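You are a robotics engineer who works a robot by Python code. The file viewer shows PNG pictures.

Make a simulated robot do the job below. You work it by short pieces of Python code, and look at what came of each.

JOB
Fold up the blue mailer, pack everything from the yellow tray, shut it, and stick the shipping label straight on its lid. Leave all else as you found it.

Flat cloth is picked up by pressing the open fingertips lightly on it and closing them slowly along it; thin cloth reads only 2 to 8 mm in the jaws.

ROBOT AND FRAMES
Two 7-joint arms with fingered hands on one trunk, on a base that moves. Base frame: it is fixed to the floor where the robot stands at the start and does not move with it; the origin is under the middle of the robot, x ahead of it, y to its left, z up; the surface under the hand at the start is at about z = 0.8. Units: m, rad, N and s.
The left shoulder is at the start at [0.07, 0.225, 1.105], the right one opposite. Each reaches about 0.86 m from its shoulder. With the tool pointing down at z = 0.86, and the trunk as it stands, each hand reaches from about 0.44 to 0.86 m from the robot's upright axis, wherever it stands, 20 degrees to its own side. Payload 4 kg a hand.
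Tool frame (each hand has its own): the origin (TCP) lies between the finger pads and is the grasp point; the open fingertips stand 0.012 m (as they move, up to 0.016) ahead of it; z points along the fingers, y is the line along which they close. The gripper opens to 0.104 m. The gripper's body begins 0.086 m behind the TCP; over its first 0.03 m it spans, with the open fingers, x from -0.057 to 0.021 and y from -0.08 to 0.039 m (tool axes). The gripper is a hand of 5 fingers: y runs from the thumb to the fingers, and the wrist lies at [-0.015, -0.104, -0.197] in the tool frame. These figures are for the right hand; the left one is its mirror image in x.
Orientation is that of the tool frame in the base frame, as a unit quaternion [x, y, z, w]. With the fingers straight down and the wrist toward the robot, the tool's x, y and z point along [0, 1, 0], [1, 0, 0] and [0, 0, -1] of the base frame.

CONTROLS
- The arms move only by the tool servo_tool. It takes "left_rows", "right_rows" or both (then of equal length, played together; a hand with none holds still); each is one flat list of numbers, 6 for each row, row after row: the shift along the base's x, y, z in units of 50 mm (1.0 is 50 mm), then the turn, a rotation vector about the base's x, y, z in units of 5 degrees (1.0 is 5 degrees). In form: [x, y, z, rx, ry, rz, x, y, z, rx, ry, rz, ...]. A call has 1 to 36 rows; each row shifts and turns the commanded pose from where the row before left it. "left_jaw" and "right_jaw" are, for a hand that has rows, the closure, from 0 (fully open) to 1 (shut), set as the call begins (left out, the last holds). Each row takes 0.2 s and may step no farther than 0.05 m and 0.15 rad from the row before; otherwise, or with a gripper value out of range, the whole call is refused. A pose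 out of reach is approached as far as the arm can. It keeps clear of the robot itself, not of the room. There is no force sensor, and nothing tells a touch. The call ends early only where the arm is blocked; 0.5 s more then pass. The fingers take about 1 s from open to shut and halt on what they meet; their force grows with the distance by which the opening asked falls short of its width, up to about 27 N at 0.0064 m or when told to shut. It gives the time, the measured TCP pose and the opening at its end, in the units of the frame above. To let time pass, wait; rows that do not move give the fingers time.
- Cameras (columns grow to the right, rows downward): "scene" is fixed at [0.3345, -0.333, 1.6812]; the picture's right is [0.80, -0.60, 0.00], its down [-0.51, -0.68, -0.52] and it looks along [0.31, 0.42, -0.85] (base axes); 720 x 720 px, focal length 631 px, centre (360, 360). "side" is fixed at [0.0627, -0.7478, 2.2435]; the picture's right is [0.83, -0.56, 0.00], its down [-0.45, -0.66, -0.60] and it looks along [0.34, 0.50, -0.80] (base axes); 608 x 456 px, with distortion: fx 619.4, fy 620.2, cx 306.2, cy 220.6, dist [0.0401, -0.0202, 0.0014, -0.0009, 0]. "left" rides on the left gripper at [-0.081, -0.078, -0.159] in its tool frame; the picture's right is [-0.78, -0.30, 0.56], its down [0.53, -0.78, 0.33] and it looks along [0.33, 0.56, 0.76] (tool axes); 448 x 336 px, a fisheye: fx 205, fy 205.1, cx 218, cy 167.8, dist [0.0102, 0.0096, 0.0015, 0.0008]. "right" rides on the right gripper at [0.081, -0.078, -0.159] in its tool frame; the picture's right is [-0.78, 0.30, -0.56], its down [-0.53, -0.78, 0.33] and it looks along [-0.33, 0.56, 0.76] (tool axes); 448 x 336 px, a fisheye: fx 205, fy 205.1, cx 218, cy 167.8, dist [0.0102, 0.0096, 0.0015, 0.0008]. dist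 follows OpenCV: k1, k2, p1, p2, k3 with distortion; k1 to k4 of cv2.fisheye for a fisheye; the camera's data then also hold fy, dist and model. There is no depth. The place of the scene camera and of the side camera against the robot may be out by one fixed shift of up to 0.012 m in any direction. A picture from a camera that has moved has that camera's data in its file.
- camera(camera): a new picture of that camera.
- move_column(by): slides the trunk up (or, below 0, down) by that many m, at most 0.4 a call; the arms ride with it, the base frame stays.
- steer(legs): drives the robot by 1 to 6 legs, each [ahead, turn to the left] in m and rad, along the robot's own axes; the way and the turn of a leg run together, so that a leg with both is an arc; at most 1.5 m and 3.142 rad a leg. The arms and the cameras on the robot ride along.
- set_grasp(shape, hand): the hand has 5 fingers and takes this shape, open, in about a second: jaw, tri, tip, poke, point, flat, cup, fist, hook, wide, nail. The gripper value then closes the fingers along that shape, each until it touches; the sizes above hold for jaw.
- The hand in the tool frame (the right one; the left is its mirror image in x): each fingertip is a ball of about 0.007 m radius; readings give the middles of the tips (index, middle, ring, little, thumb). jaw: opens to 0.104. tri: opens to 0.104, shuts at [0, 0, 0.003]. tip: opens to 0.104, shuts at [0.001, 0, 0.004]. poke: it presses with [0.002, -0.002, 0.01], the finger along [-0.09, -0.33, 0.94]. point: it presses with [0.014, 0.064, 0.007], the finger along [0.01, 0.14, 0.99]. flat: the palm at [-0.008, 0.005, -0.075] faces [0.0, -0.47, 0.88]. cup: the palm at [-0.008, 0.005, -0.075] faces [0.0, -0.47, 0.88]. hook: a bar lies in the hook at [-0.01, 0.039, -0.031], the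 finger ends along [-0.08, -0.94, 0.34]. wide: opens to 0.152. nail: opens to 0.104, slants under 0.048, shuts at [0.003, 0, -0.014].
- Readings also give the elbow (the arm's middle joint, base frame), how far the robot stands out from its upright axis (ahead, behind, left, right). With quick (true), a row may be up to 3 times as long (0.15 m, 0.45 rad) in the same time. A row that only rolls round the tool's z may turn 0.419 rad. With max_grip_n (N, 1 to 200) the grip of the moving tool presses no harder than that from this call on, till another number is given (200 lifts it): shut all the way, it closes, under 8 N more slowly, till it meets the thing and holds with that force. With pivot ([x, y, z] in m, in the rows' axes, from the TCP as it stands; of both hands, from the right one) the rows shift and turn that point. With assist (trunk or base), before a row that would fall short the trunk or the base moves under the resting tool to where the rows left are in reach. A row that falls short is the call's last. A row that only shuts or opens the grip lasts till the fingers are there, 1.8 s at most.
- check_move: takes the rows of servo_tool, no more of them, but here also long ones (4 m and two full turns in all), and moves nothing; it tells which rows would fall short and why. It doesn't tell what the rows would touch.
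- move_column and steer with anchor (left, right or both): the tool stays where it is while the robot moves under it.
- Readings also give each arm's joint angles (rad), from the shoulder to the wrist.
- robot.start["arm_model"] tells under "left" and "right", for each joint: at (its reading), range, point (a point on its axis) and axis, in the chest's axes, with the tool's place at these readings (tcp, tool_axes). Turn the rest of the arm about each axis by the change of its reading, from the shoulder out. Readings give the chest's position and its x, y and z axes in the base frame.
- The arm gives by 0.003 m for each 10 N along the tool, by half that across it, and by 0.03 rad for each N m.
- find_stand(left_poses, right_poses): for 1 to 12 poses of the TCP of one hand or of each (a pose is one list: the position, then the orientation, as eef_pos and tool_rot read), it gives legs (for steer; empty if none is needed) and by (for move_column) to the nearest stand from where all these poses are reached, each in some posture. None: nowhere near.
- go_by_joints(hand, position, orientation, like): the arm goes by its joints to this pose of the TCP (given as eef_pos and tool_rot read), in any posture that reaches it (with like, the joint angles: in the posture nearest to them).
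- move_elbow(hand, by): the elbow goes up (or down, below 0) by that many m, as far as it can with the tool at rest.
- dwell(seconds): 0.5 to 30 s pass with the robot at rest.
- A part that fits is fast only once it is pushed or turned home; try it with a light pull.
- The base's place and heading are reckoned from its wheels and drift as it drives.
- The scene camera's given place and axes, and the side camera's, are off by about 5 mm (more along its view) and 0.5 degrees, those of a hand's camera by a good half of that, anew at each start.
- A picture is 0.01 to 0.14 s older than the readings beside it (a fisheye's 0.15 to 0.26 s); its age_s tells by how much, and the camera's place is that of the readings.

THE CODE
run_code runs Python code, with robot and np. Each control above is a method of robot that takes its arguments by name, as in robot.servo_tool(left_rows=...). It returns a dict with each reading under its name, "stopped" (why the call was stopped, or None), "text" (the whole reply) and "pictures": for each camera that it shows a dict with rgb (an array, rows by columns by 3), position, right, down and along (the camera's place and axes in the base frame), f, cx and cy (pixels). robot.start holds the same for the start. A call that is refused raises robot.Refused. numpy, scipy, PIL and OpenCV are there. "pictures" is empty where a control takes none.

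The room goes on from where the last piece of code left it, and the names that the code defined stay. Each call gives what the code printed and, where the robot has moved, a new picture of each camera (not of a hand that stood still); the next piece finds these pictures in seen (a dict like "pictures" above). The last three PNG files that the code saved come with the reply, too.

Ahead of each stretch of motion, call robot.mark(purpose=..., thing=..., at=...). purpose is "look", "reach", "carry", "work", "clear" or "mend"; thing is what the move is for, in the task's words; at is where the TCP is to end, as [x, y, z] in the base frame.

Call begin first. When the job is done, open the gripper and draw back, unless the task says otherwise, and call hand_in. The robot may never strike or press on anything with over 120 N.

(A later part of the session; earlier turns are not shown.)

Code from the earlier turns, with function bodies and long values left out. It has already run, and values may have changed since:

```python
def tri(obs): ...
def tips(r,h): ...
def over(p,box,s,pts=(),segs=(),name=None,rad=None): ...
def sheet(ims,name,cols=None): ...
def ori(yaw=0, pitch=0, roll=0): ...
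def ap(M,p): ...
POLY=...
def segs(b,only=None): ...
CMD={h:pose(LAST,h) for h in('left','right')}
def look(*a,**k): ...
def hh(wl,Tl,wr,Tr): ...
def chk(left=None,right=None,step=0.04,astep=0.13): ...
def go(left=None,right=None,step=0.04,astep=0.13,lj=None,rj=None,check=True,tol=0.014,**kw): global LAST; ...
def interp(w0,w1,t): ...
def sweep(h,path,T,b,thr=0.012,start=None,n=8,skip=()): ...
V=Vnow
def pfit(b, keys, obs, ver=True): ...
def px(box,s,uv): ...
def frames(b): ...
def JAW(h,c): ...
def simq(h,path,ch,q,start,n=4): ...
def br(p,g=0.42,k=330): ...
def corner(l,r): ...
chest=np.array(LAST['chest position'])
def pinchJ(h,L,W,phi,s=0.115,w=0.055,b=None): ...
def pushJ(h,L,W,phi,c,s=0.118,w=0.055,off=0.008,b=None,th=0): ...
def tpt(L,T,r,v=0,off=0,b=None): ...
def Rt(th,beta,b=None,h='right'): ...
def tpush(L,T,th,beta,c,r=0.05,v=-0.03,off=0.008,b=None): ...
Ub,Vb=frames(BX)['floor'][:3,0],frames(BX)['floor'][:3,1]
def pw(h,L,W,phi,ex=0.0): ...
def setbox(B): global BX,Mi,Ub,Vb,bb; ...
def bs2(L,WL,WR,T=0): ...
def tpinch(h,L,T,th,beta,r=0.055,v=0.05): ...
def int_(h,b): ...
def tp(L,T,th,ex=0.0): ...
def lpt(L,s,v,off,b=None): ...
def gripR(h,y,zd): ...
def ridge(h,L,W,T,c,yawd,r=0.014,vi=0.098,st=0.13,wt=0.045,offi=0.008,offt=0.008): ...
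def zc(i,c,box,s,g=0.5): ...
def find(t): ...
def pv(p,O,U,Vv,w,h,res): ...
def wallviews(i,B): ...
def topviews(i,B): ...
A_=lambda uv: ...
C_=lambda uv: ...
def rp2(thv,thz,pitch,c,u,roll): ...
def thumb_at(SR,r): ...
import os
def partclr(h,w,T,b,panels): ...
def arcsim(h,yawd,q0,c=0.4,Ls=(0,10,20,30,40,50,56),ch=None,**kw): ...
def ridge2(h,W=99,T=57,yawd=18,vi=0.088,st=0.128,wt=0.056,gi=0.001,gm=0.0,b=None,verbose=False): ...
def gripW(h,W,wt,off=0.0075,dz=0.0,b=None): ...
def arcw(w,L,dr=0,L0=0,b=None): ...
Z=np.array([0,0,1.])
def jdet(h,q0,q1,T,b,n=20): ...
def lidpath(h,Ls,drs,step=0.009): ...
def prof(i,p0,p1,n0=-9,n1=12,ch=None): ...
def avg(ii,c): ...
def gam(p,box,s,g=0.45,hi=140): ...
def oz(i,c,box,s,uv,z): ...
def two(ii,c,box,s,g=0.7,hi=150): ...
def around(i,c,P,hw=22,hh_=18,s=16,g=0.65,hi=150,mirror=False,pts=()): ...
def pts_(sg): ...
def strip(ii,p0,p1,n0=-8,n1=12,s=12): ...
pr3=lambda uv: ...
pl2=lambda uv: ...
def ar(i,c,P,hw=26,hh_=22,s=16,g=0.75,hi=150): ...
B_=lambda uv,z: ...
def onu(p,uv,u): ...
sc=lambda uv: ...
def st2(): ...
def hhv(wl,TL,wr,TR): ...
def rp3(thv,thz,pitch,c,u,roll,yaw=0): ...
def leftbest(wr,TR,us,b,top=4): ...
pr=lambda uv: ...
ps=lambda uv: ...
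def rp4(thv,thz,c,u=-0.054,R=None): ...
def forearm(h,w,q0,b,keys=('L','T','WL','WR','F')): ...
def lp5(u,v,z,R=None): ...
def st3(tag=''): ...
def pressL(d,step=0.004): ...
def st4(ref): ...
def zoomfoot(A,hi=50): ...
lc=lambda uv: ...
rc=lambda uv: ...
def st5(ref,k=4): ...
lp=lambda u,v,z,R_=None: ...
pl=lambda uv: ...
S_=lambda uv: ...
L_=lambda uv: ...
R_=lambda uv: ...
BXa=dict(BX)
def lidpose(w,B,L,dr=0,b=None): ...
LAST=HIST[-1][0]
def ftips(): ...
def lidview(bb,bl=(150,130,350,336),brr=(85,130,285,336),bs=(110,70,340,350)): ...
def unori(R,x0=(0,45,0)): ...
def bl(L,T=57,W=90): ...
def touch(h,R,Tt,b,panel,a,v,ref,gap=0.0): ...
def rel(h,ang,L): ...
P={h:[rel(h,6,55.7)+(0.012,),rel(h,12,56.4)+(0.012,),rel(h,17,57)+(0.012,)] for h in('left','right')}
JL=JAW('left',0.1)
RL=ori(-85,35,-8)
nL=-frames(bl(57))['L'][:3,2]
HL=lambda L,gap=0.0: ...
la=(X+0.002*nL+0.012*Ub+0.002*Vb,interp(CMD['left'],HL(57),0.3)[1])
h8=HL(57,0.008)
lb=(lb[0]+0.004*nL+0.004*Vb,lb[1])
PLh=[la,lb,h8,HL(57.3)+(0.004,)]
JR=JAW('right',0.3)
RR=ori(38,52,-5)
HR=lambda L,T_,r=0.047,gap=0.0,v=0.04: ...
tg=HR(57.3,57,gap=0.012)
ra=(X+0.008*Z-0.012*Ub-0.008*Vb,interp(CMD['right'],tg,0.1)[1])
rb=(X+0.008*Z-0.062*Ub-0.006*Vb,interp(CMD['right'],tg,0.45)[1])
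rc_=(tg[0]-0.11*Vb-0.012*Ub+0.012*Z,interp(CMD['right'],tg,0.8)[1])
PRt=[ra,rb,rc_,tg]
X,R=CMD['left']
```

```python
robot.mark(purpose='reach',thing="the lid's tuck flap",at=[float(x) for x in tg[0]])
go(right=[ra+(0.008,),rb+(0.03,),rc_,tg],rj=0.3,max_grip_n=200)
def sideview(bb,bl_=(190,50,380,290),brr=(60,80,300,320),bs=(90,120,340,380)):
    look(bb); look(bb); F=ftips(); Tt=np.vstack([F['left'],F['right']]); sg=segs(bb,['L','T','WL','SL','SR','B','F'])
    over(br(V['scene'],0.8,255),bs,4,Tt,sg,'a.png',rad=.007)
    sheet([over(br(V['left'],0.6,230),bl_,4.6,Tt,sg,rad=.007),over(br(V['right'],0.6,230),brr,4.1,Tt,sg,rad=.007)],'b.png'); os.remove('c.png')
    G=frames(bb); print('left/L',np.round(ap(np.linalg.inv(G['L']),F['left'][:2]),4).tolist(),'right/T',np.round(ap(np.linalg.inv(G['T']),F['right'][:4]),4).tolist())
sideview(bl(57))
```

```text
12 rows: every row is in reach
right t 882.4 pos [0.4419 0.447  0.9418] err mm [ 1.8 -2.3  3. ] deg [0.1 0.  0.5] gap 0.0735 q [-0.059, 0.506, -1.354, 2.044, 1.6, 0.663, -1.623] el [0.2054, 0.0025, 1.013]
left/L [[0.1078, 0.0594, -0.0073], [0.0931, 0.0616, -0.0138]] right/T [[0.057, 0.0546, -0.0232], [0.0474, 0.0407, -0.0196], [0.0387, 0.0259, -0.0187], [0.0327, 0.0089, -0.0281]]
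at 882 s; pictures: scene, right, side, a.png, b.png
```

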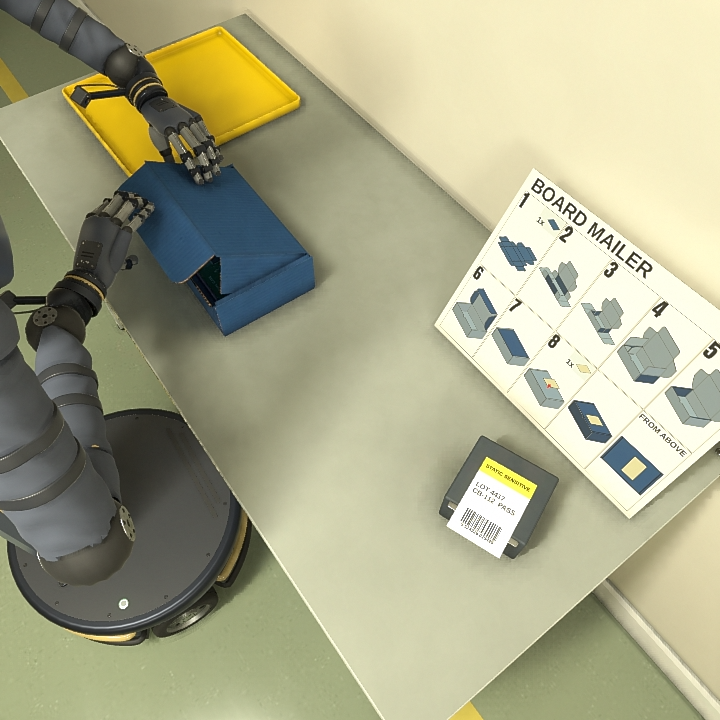

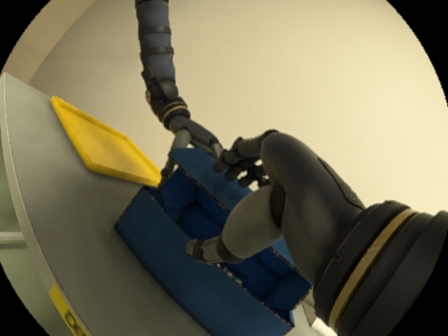

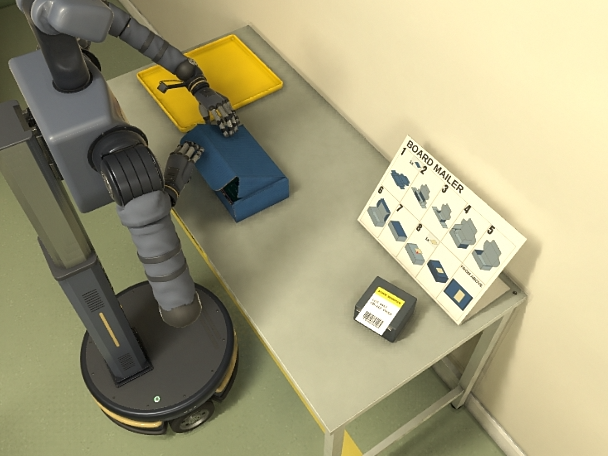

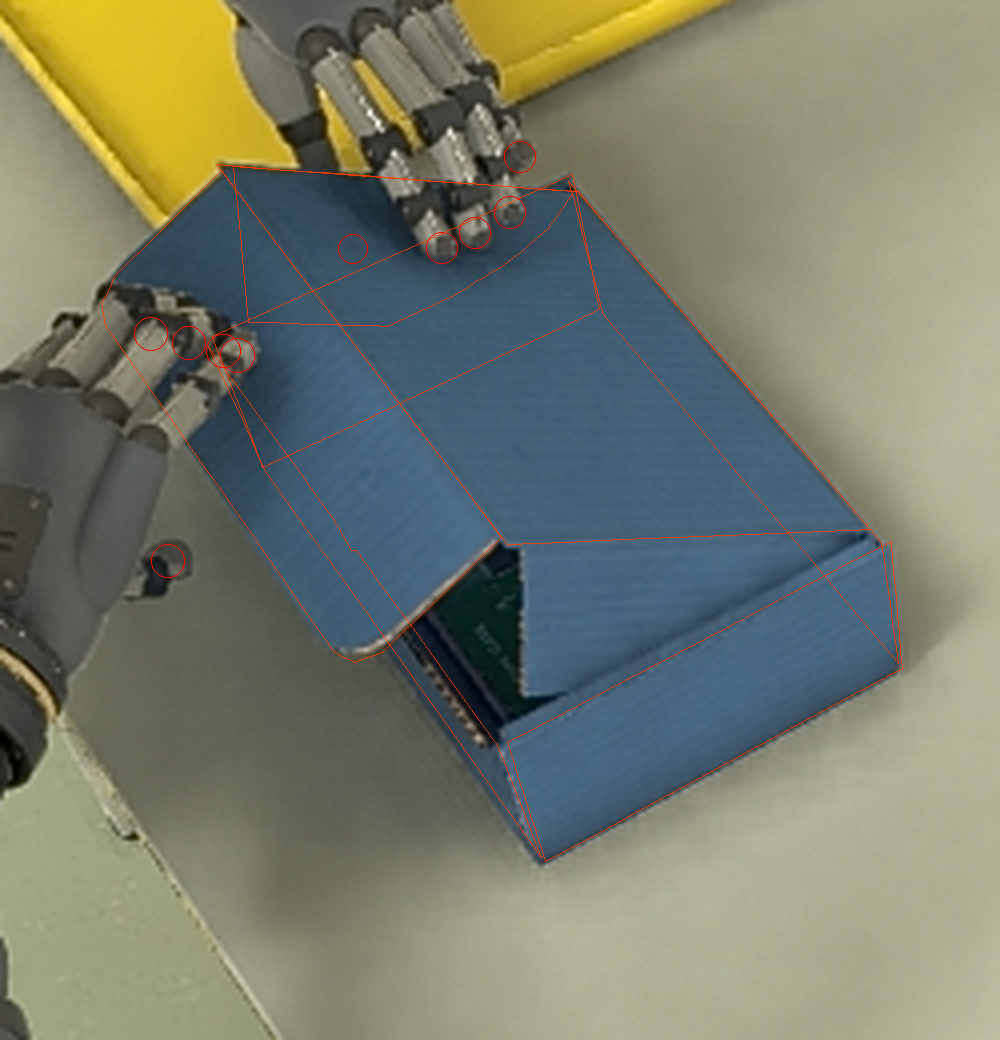

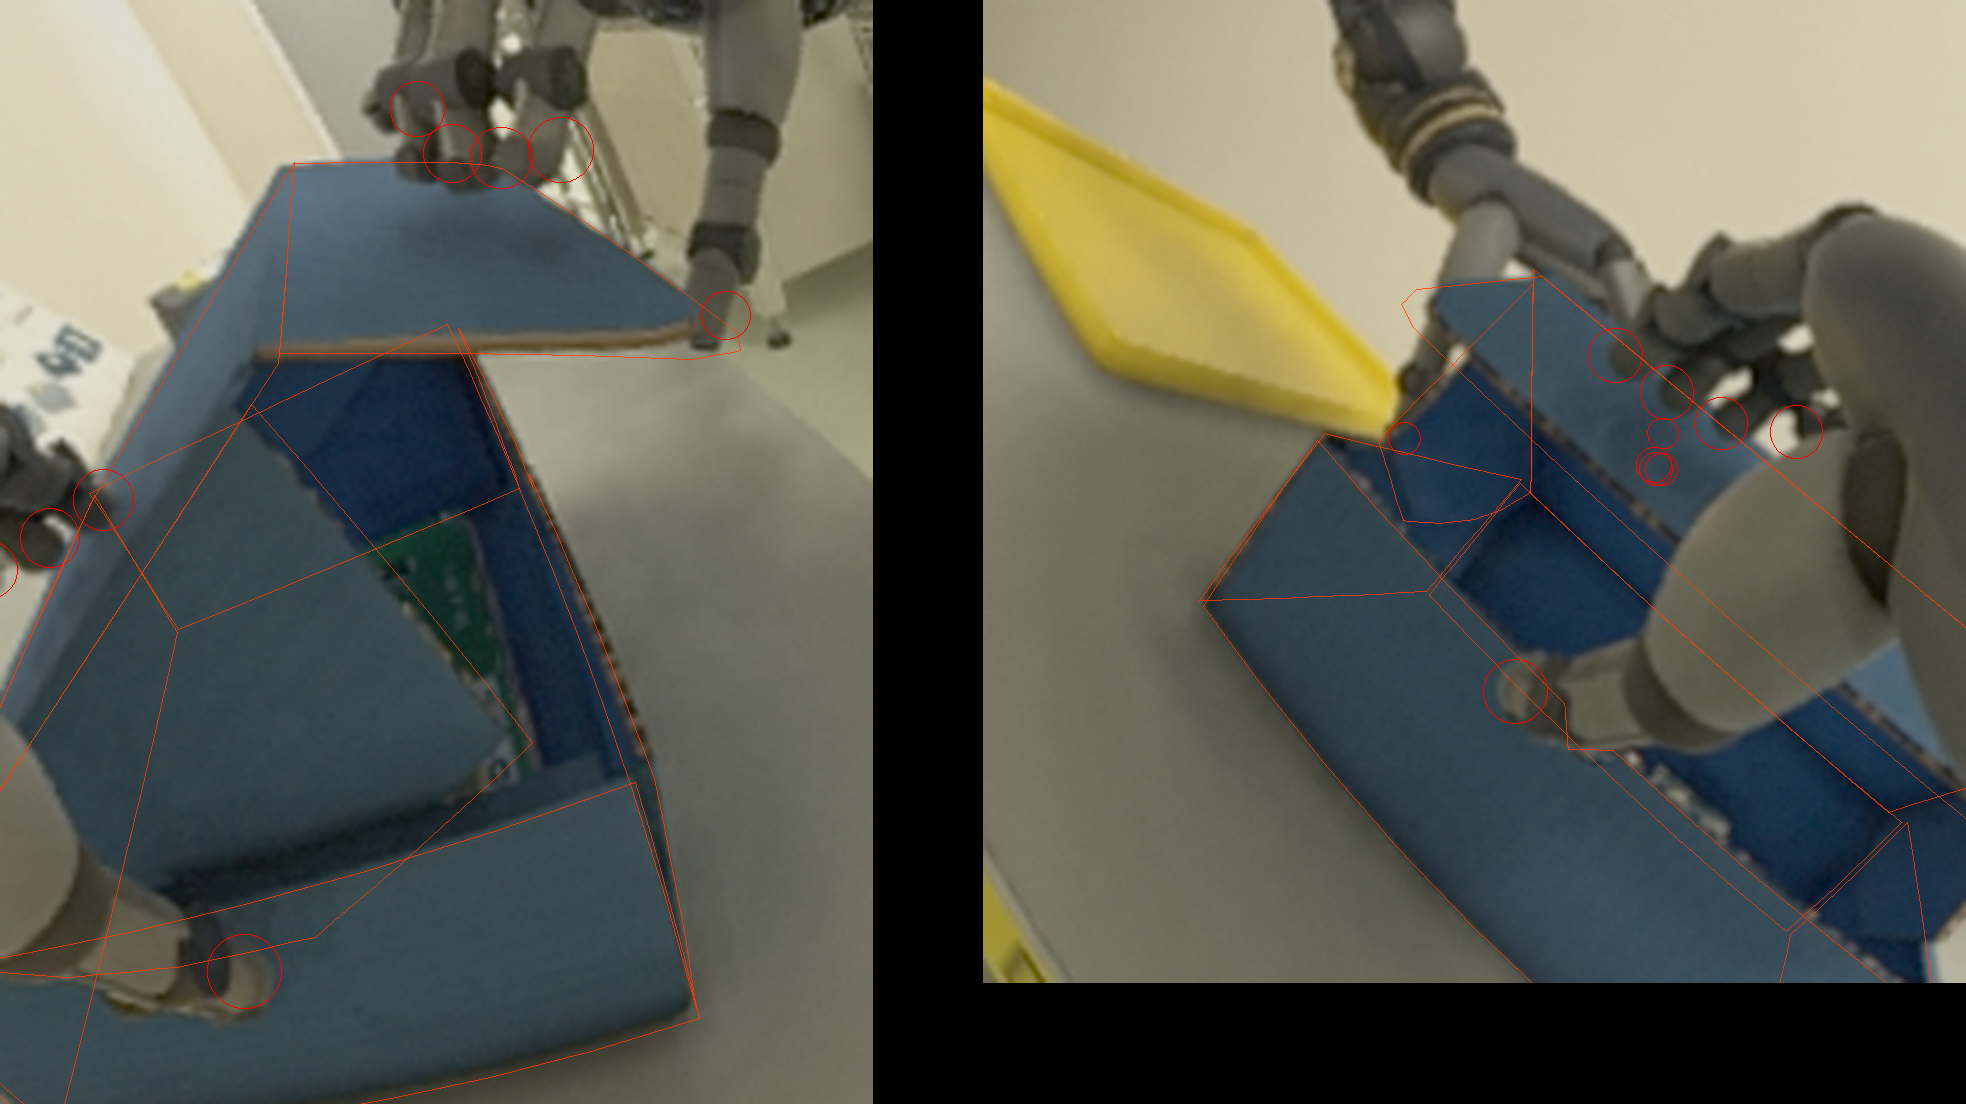

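```python
S_=lambda uv:px((90,120),4,uv); L_=lambda uv:px((190,50),4.6,uv); R_=lambda uv:px((60,80),4.1,(uv[0]-983,uv[1]))
obs=[('scene','L',(0.1764,0.123),S_((220,162))),('scene','L',(0.1764,-0.123),S_((505,542))),('scene','T',(0.073,-0.113),S_((352,657))),('scene','WR',(0.143,-0.075),S_((524,696))),('scene','floor',(-0.0896,-0.1345),S_((541,864))),('scene','floor',(0.0896,-0.1345),S_((902,670))),('scene','F',(-0.082,-0.1315),S_((490,748))),('scene','SL',(0.0896,0.0845),S_((570,174))),
('left','L',(0.1764,0.123),L_((252,358))),('left','L',(0.1764,-0.123),L_((280,168))),('left','T',(0.073,0.113),L_((712,322))),('left','WL',(0.143,0.075),L_((505,742))),('left','floor',(-0.0896,0.1345),L_((692,1003))),('left','F',(-0.082,0.1315),L_((652,762))),
('right','L',(0.1764,0.123),R_((1535,278))),('right','T',(0.073,0.113),R_((1436,297))),('right','F',(-0.082,0.1315),R_((1322,437))),('right','floor',(-0.0896,0.1345),R_((1203,600)))]
b=pfit(bl(57),['x','y','yaw','F','B','L','T'],obs)
b1=pfit(bl(57),['x','y','F','L','T'],obs[8:])
print(np.round(ap(np.linalg.inv(frames(b)['T']),tips(LAST,'right')[:4]),4)); print(np.round(ap(np.linalg.inv(frames(b)['L']),tips(LAST,'left')[:2]),4))
for i,(l,r) in enumerate((((512,168),(1628,355)),((460,170),(1668,392)))):
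    X,e=tri([(V['left'],L_(l)),(V['right'],R_(r))]); print(i,np.round(ap(np.linalg.inv(frames(b)['T']),X),4),np.round(X-tips(LAST,'right')[i],4),np.round(e,1).tolist())
print(robot.camera(camera='right')['text'][:600])
```

```text
{'x': 0.5831, 'y': 0.4169, 'yaw': -1.2821, 'F': 87.0705, 'B': 89.6379, 'L': 58.9227, 'T': 53.5247} [ 1.9 -0.1  2.6  0.3  0.3 -0.4  1.4 -0.9  0.6  0.8  0.1  1.3  1.   0.9  1.6  1.2 -0.6  1.2  1.7 -1.4  0.7 -0.5  1.2 -1.2  1.1  1.9  0.7  1.8  2.3 -0.9 -3.6
 -0.7 -0.6  1.7 -0.2  1. ]
{'x': 0.5874, 'y': 0.4166, 'F': 84.829, 'L': 56.5907, 'T': 53.5398} [-0.2  0.9  0.9 -0.9  0.2 -0.8  1.2 -1.7 -2.   2.2  0.3  1.2  2.5 -0.6 -3.1 -0.  -0.3  2.2  1.6  1.4]
[[ 0.0598  0.0535 -0.0208]
 [ 0.0499  0.0406 -0.0192]
 [ 0.0409  0.0249 -0.0184]
 [ 0.0353  0.0077 -0.0274]]
[[ 0.1092  0.0622 -0.0047]
 [ 0.0938  0.0644 -0.0116]]
0 [ 0.0511  0.0581 -0.0168] [ 0.0097  0.0043 -0.0005] [[-0.3, -0.4], [-0.3, 0.2]]
1 [ 0.0429  0.0451 -0.014 ] [ 0.0085  0.0044 -0.0022] [[0.4, 0.7], [0.6, -0.5]]
taken
at 882 s; pictures: none, as the robot has not moved
```

```python
BXa=dict(BXa,x=0.5845,y=0.4175,yaw=-1.1,F=86.5)
def bl(L,T=54,W=90,B=90.5): return dict(BXa,B=B,L=L,T=T,WL=W,WR=W)
OFFR=np.array([0.007,0.002,0.0])
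JR=np.array(LAST['right_fingertips'])
def HR(L,T_,r=0.048,gap=0.0,v=0.04,B=90.5):
    w=touch('right',RR,JR,bl(L,T_,B=B),'T',r,v,1,gap); return (w[0]-OFFR,w[1])
path=[HR(58,55,0.049,0.001)+(0.012,),HR(58,67,0.050)+(0.008,),HR(58,79,0.051)+(0.008,),HR(58,90,0.051)+(0.008,)]
print([np.round(w[0],4) for w in path],CMD['right'][0])
robot.mark(purpose='work',thing="the lid's tuck flap (fold it in)",at=[float(x) for x in HR(58,110)[0]])
go(right=path)
sideview(bl(58,90))
```

```text
[array([0.4394, 0.4448, 0.9324]), array([0.4414, 0.4447, 0.9226]), array([0.4447, 0.4447, 0.9137]), array([0.4499, 0.4446, 0.9066])] [0.4401 0.4493 0.9388]
7 rows: every row is in reach
right t 884.2 pos [0.45   0.4453 0.907 ] err mm [0.1 0.7 0.4] deg [ 0.1 -0.3  0.4] gap 0.0735 q [-0.026, 0.496, -1.37, 1.92, 1.477, 0.677, -1.443] el [0.2103, 0.0024, 1.0108]
left/L [[0.1098, 0.0615, -0.0039], [0.0956, 0.0638, -0.0114]] right/T [[0.0607, 0.0513, -0.0273], [0.0545, 0.0385, -0.0191], [0.0472, 0.0236, -0.015], [0.0375, 0.0056, -0.0182]]
at 884 s; pictures: scene, right, side, a.png, b.png
```

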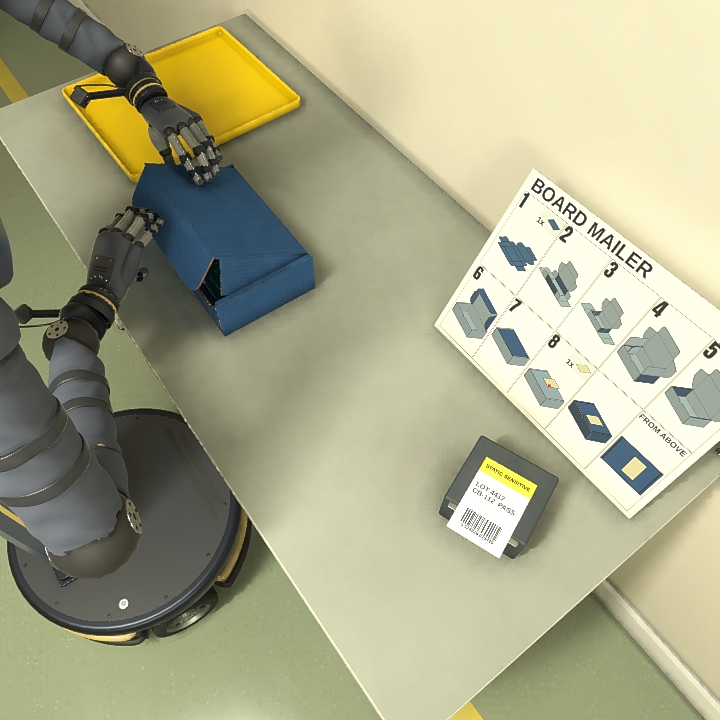

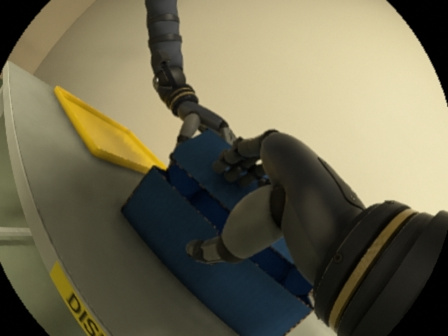

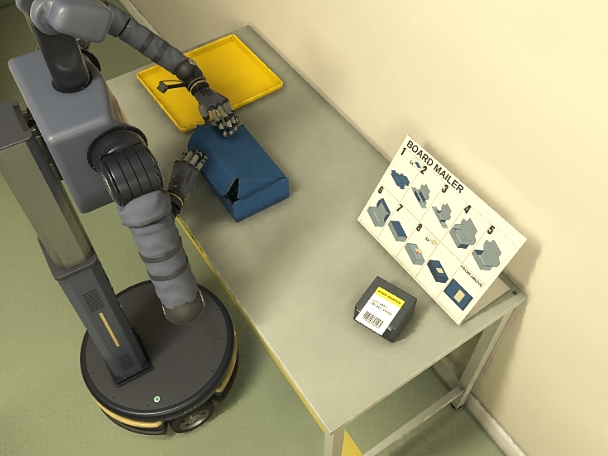

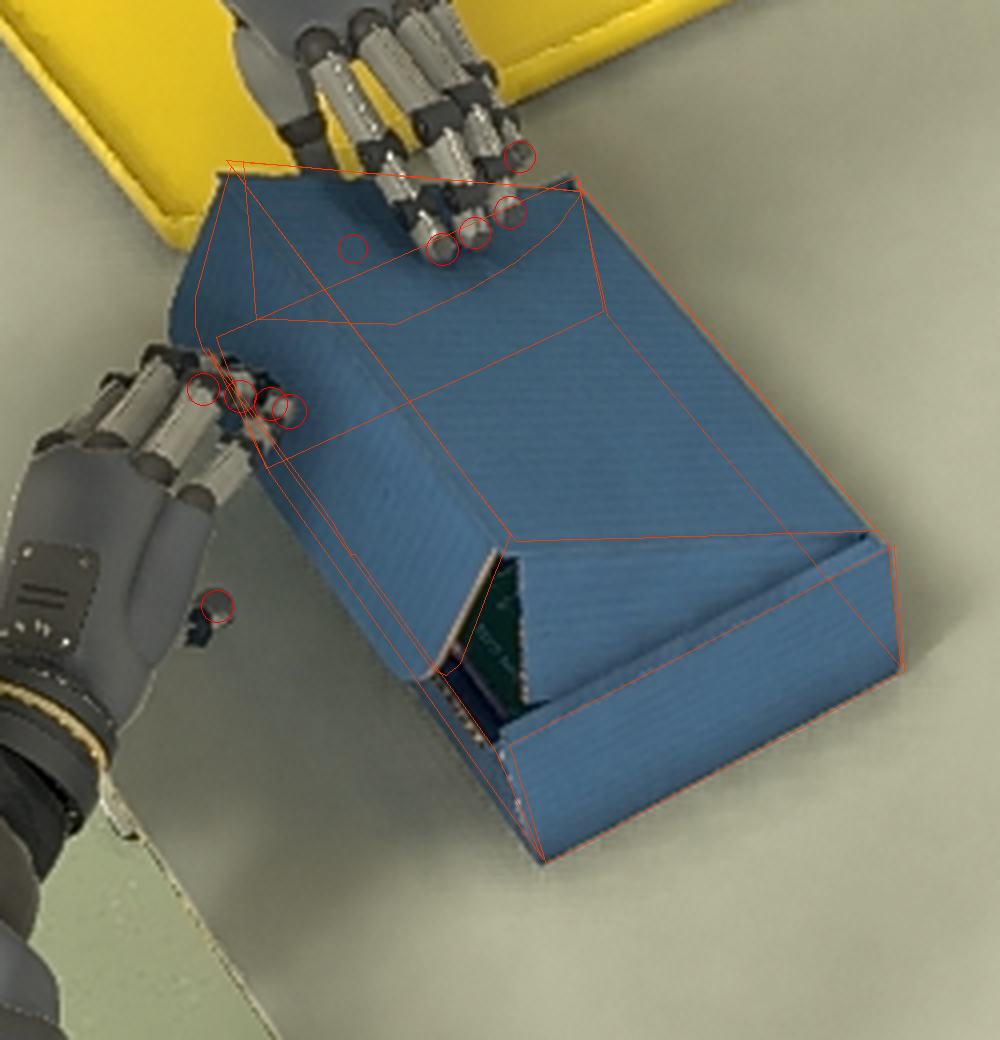

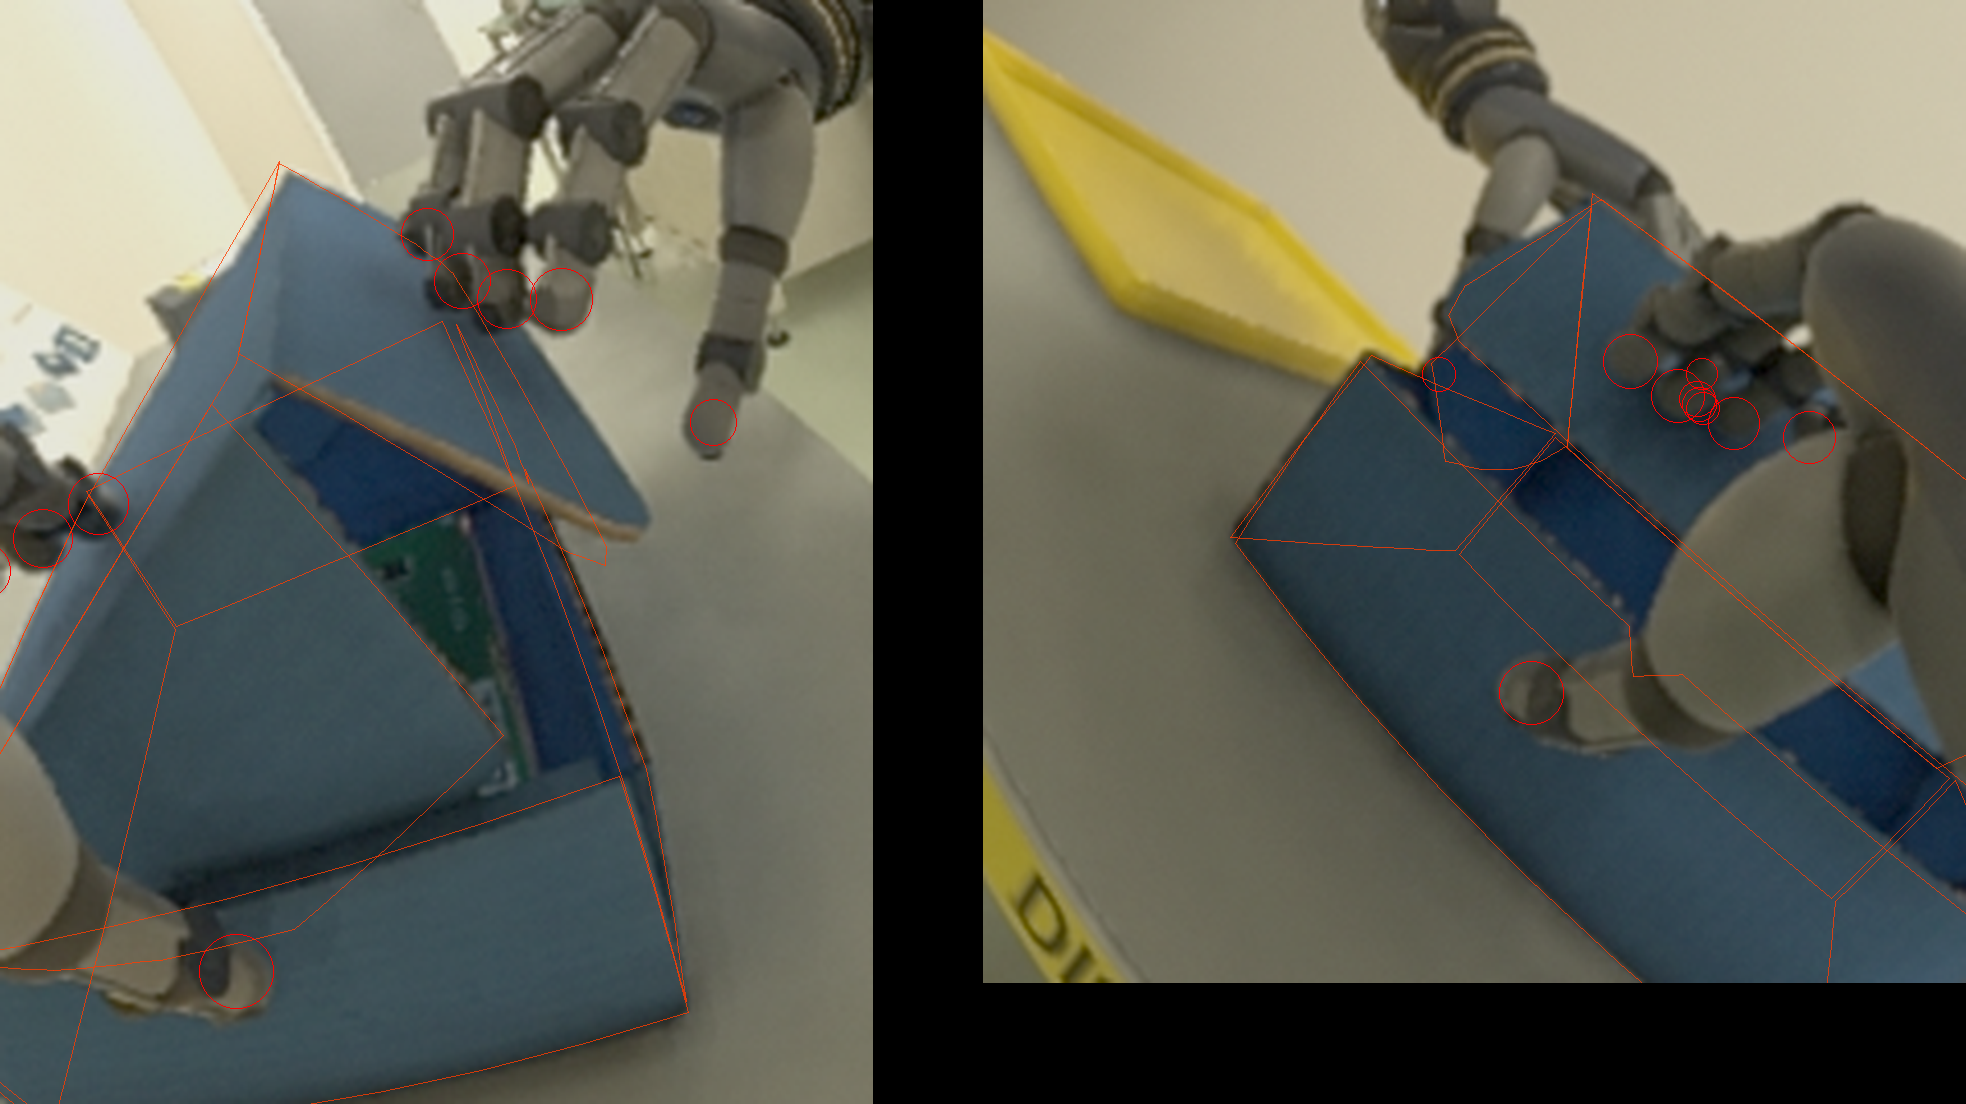

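```python
OFFR=np.zeros(3)
sideview(bl(59.5,80))
print(CMD, POLY['T'], POLY['L'], POLY['WL'])
```

```text
left/L [[0.1096, 0.0615, -0.0068], [0.0953, 0.0638, -0.0139]] right/T [[0.0595, 0.0513, -0.0188], [0.0521, 0.0385, -0.0116], [0.0444, 0.0236, -0.0086], [0.0352, 0.0056, -0.0132]]
{'left': (array([0.5809, 0.5254, 0.9174]), array([[ 0.9865,  0.1509, -0.0636],
       [ 0.0863, -0.8091, -0.5813],
       [-0.1392,  0.568 , -0.8112]])), 'right': (array([0.4499, 0.4446, 0.9066]), array([[-0.6133,  0.4429,  0.654 ],
       [ 0.785 ,  0.4332,  0.4429],
       [-0.0872,  0.785 , -0.6133]]))} [(0, -0.1187), (0.062, -0.1187), (0.073, -0.113), (0.077, -0.103), (0.077, 0.103), (0.073, 0.113), (0.062, 0.1187), (0, 0.1187)] [(0, -0.123), (0.1764, -0.123), (0.1764, 0.123), (0, 0.123)] [(0.002, 0), (0.009, 0.02), (0.024, 0.039), (0.046, 0.057), (0.075, 0.075), (0.143, 0.075), (0.169, 0)]
at 884 s; pictures: scene, side, a.png, b.png
```

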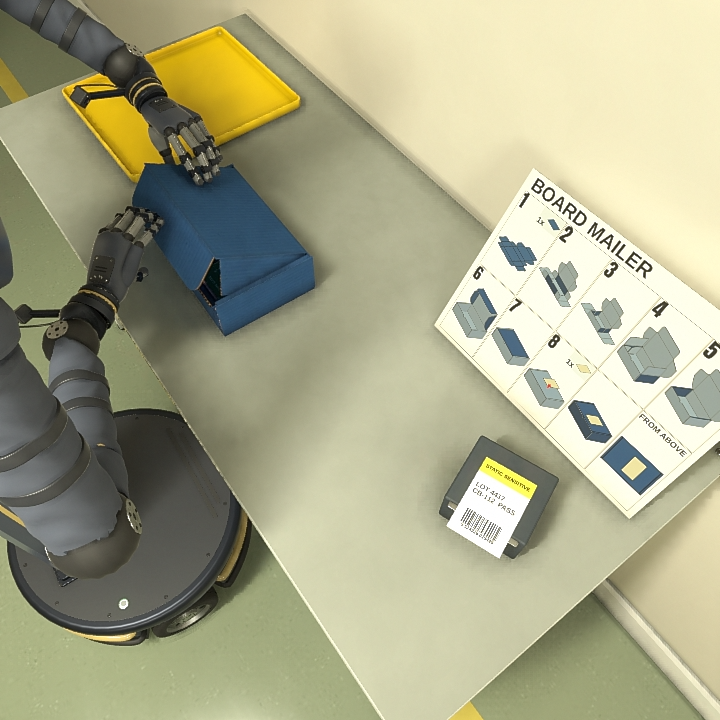

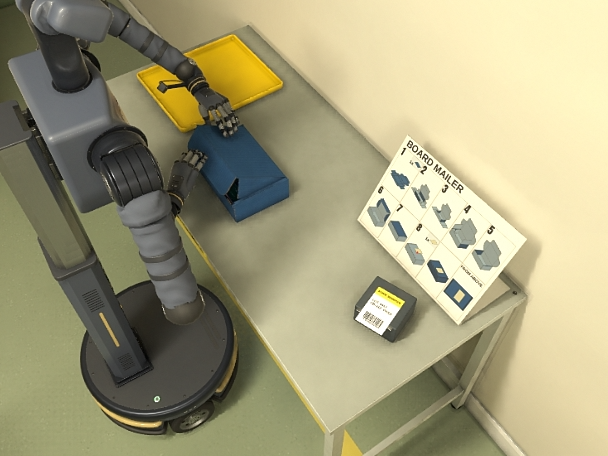

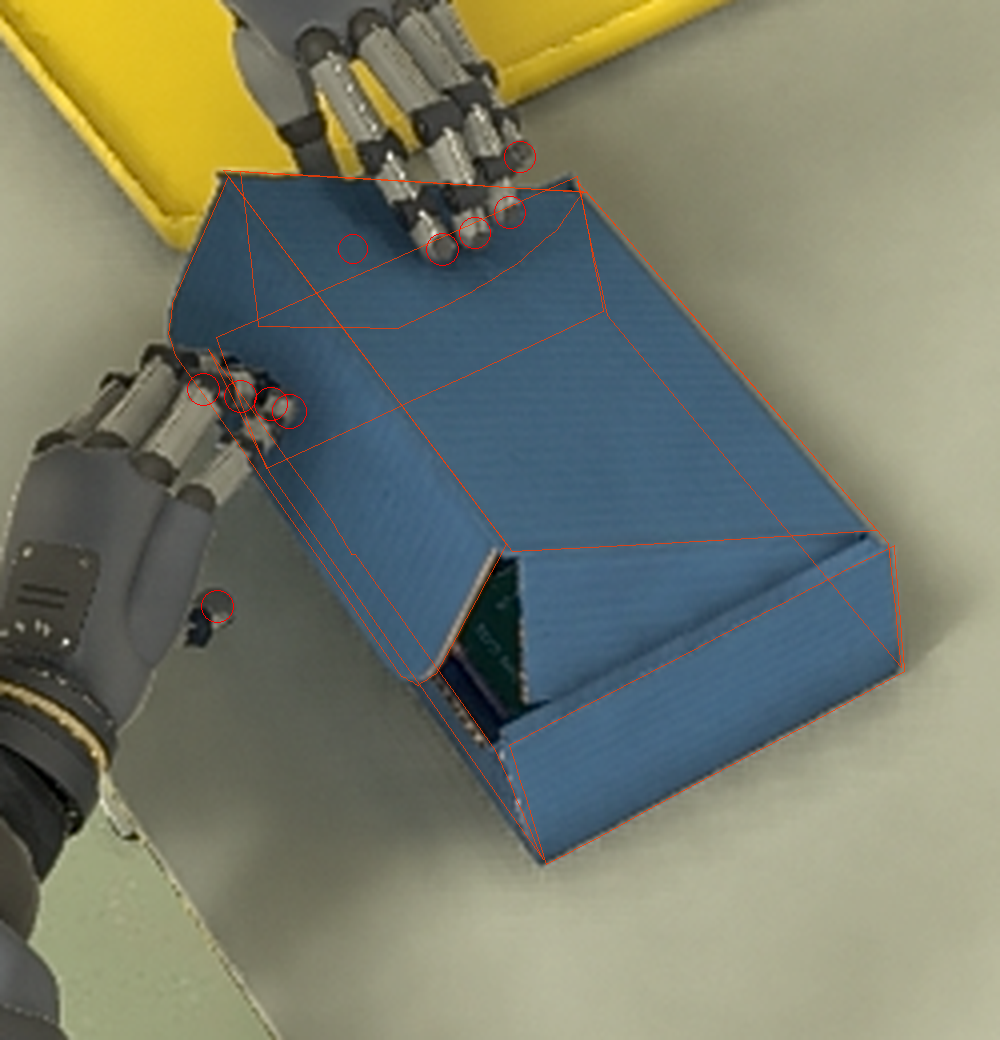

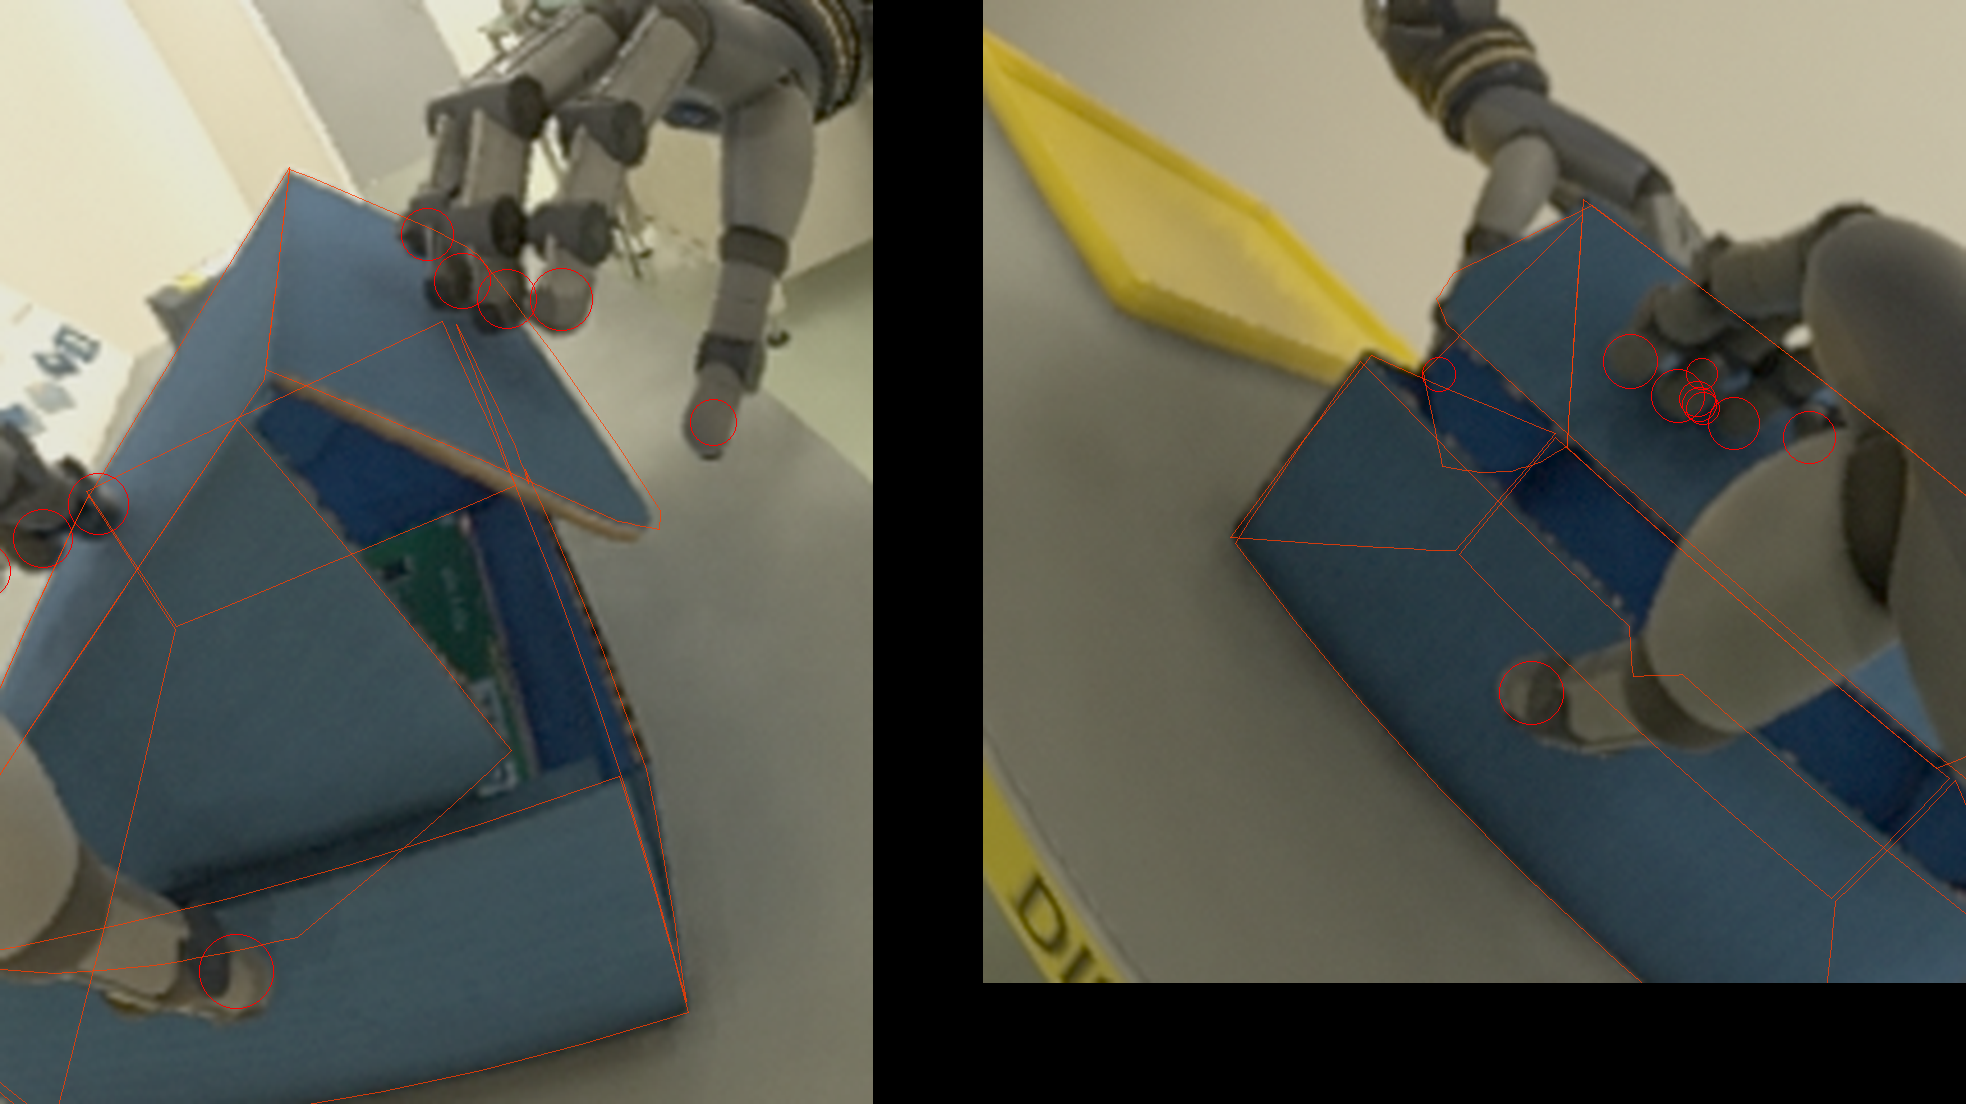

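```python
def tuck_tip(L,T_):
    b=bl(L,T_); G=frames(b); M=np.linalg.inv(G['floor'])
    return ap(M,ap(G['T'],(0.077,0,0))), ap(M,ap(G['F'],(POLY['F'][1][0] if False else 0.082,0,0)))
for L,T_,r in [(59.5,81,0.046),(59.5,90,0.046),(59.5,100,0.046),(59.5,108,0.044),(63,108,0.042),(66,106,0.04),(69,104,0.036),(72,102,0.03),(75,100,0.022)]:
    w=HR(L,T_,r); G=frames(bl(L,T_)); M=np.linalg.inv(G['floor'])
    Tp=w[0]+JR@w[1].T
    print(L,T_,'tip',np.round(tuck_tip(L,T_)[0],4),'tcp',np.round(w[0],4),'tips(u,z)',np.round(ap(M,Tp)[:,[0,2]],3).tolist())
print(POLY['F'], tuck_tip(60,90)[1])
```

```text
59.5 81 tip [-0.1124 -0.      0.1117] tcp [0.454  0.4466 0.9113] tips(u,z) [[-0.113, 0.142], [-0.103, 0.144], [-0.094, 0.147], [-0.093, 0.157], [-0.148, 0.073]]
59.5 90 tip [-0.1024 -0.      0.1048] tcp [0.4579 0.4466 0.9061] tips(u,z) [[-0.109, 0.136], [-0.099, 0.139], [-0.091, 0.141], [-0.089, 0.152], [-0.144, 0.068]]
59.5 100 tip [-0.0902 -0.      0.0991] tcp [0.4631 0.4465 0.9008] tips(u,z) [[-0.103, 0.131], [-0.094, 0.133], [-0.085, 0.136], [-0.084, 0.147], [-0.139, 0.063]]
59.5 108 tip [-0.0799  0.      0.0962] tcp [0.4685 0.4464 0.8992] tips(u,z) [[-0.098, 0.129], [-0.088, 0.132], [-0.08, 0.134], [-0.078, 0.145], [-0.133, 0.061]]
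63 108 tip [-0.0804  0.      0.0859] tcp [0.4659 0.4464 0.8903] tips(u,z) [[-0.101, 0.121], [-0.091, 0.123], [-0.083, 0.126], [-0.081, 0.136], [-0.136, 0.052]]
66 106 tip [-0.0829  0.      0.0773] tcp [0.4627 0.4465 0.8835] tips(u,z) [[-0.104, 0.114], [-0.094, 0.116], [-0.086, 0.119], [-0.084, 0.129], [-0.139, 0.046]]
69 104 tip [-0.0851 -0.      0.0686] tcp [0.4601 0.4465 0.8786] tips(u,z) [[-0.106, 0.109], [-0.097, 0.111], [-0.088, 0.114], [-0.087, 0.124], [-0.142, 0.041]]
72 102 tip [-0.0867  0.      0.0597] tcp [0.458  0.4466 0.8755] tips(u,z) [[-0.109, 0.106], [-0.099, 0.108], [-0.09, 0.111], [-0.089, 0.121], [-0.144, 0.037]]
75 100 tip [-0.0879  0.      0.0507] tcp [0.4563 0.4466 0.8743] tips(u,z) [[-0.11, 0.105], [-0.101, 0.107], [-0.092, 0.11], [-0.091, 0.12], [-0.146, 0.036]]
[(0, -0.1315), (-0.082, -0.1315), (-0.082, -0.01), (-0.072, 0), (-0.082, 0.01), (-0.082, 0.1315), (0, 0.1315)] [-0.0846  0.     -0.0818]
at 884 s; pictures: none, as the robot has not moved
```

```python
path=[(*HR(59.5,88,0.046),0.008),(*HR(59.5,98,0.046),0.008),(*HR(59.5,109,0.044),0.008)]
robot.mark(purpose='work',thing='tuck flap of the lid',at=[float(x) for x in path[-1][0]])
go(right=path)
sideview(bl(59.5,109))
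```

```text
3 rows: every row is in reach
right t 885.2 pos [0.4677 0.4469 0.8998] err mm [-1.4  0.6  1.1] deg [ 0.3 -0.4  0.7] gap 0.0735 q [0.017, 0.48, -1.37, 1.878, 1.496, 0.668, -1.412] el [0.2247, 0.0056, 1.0071]
left/L [[0.1126, 0.0605, -0.012], [0.0953, 0.0638, -0.0139]] right/T [[0.0472, 0.0536, -0.0251], [0.0442, 0.0398, -0.0152], [0.0375, 0.026, -0.0071], [0.0284, 0.008, -0.0075]]
at 885 s; pictures: scene, right, left, side, a.png, b.png
```

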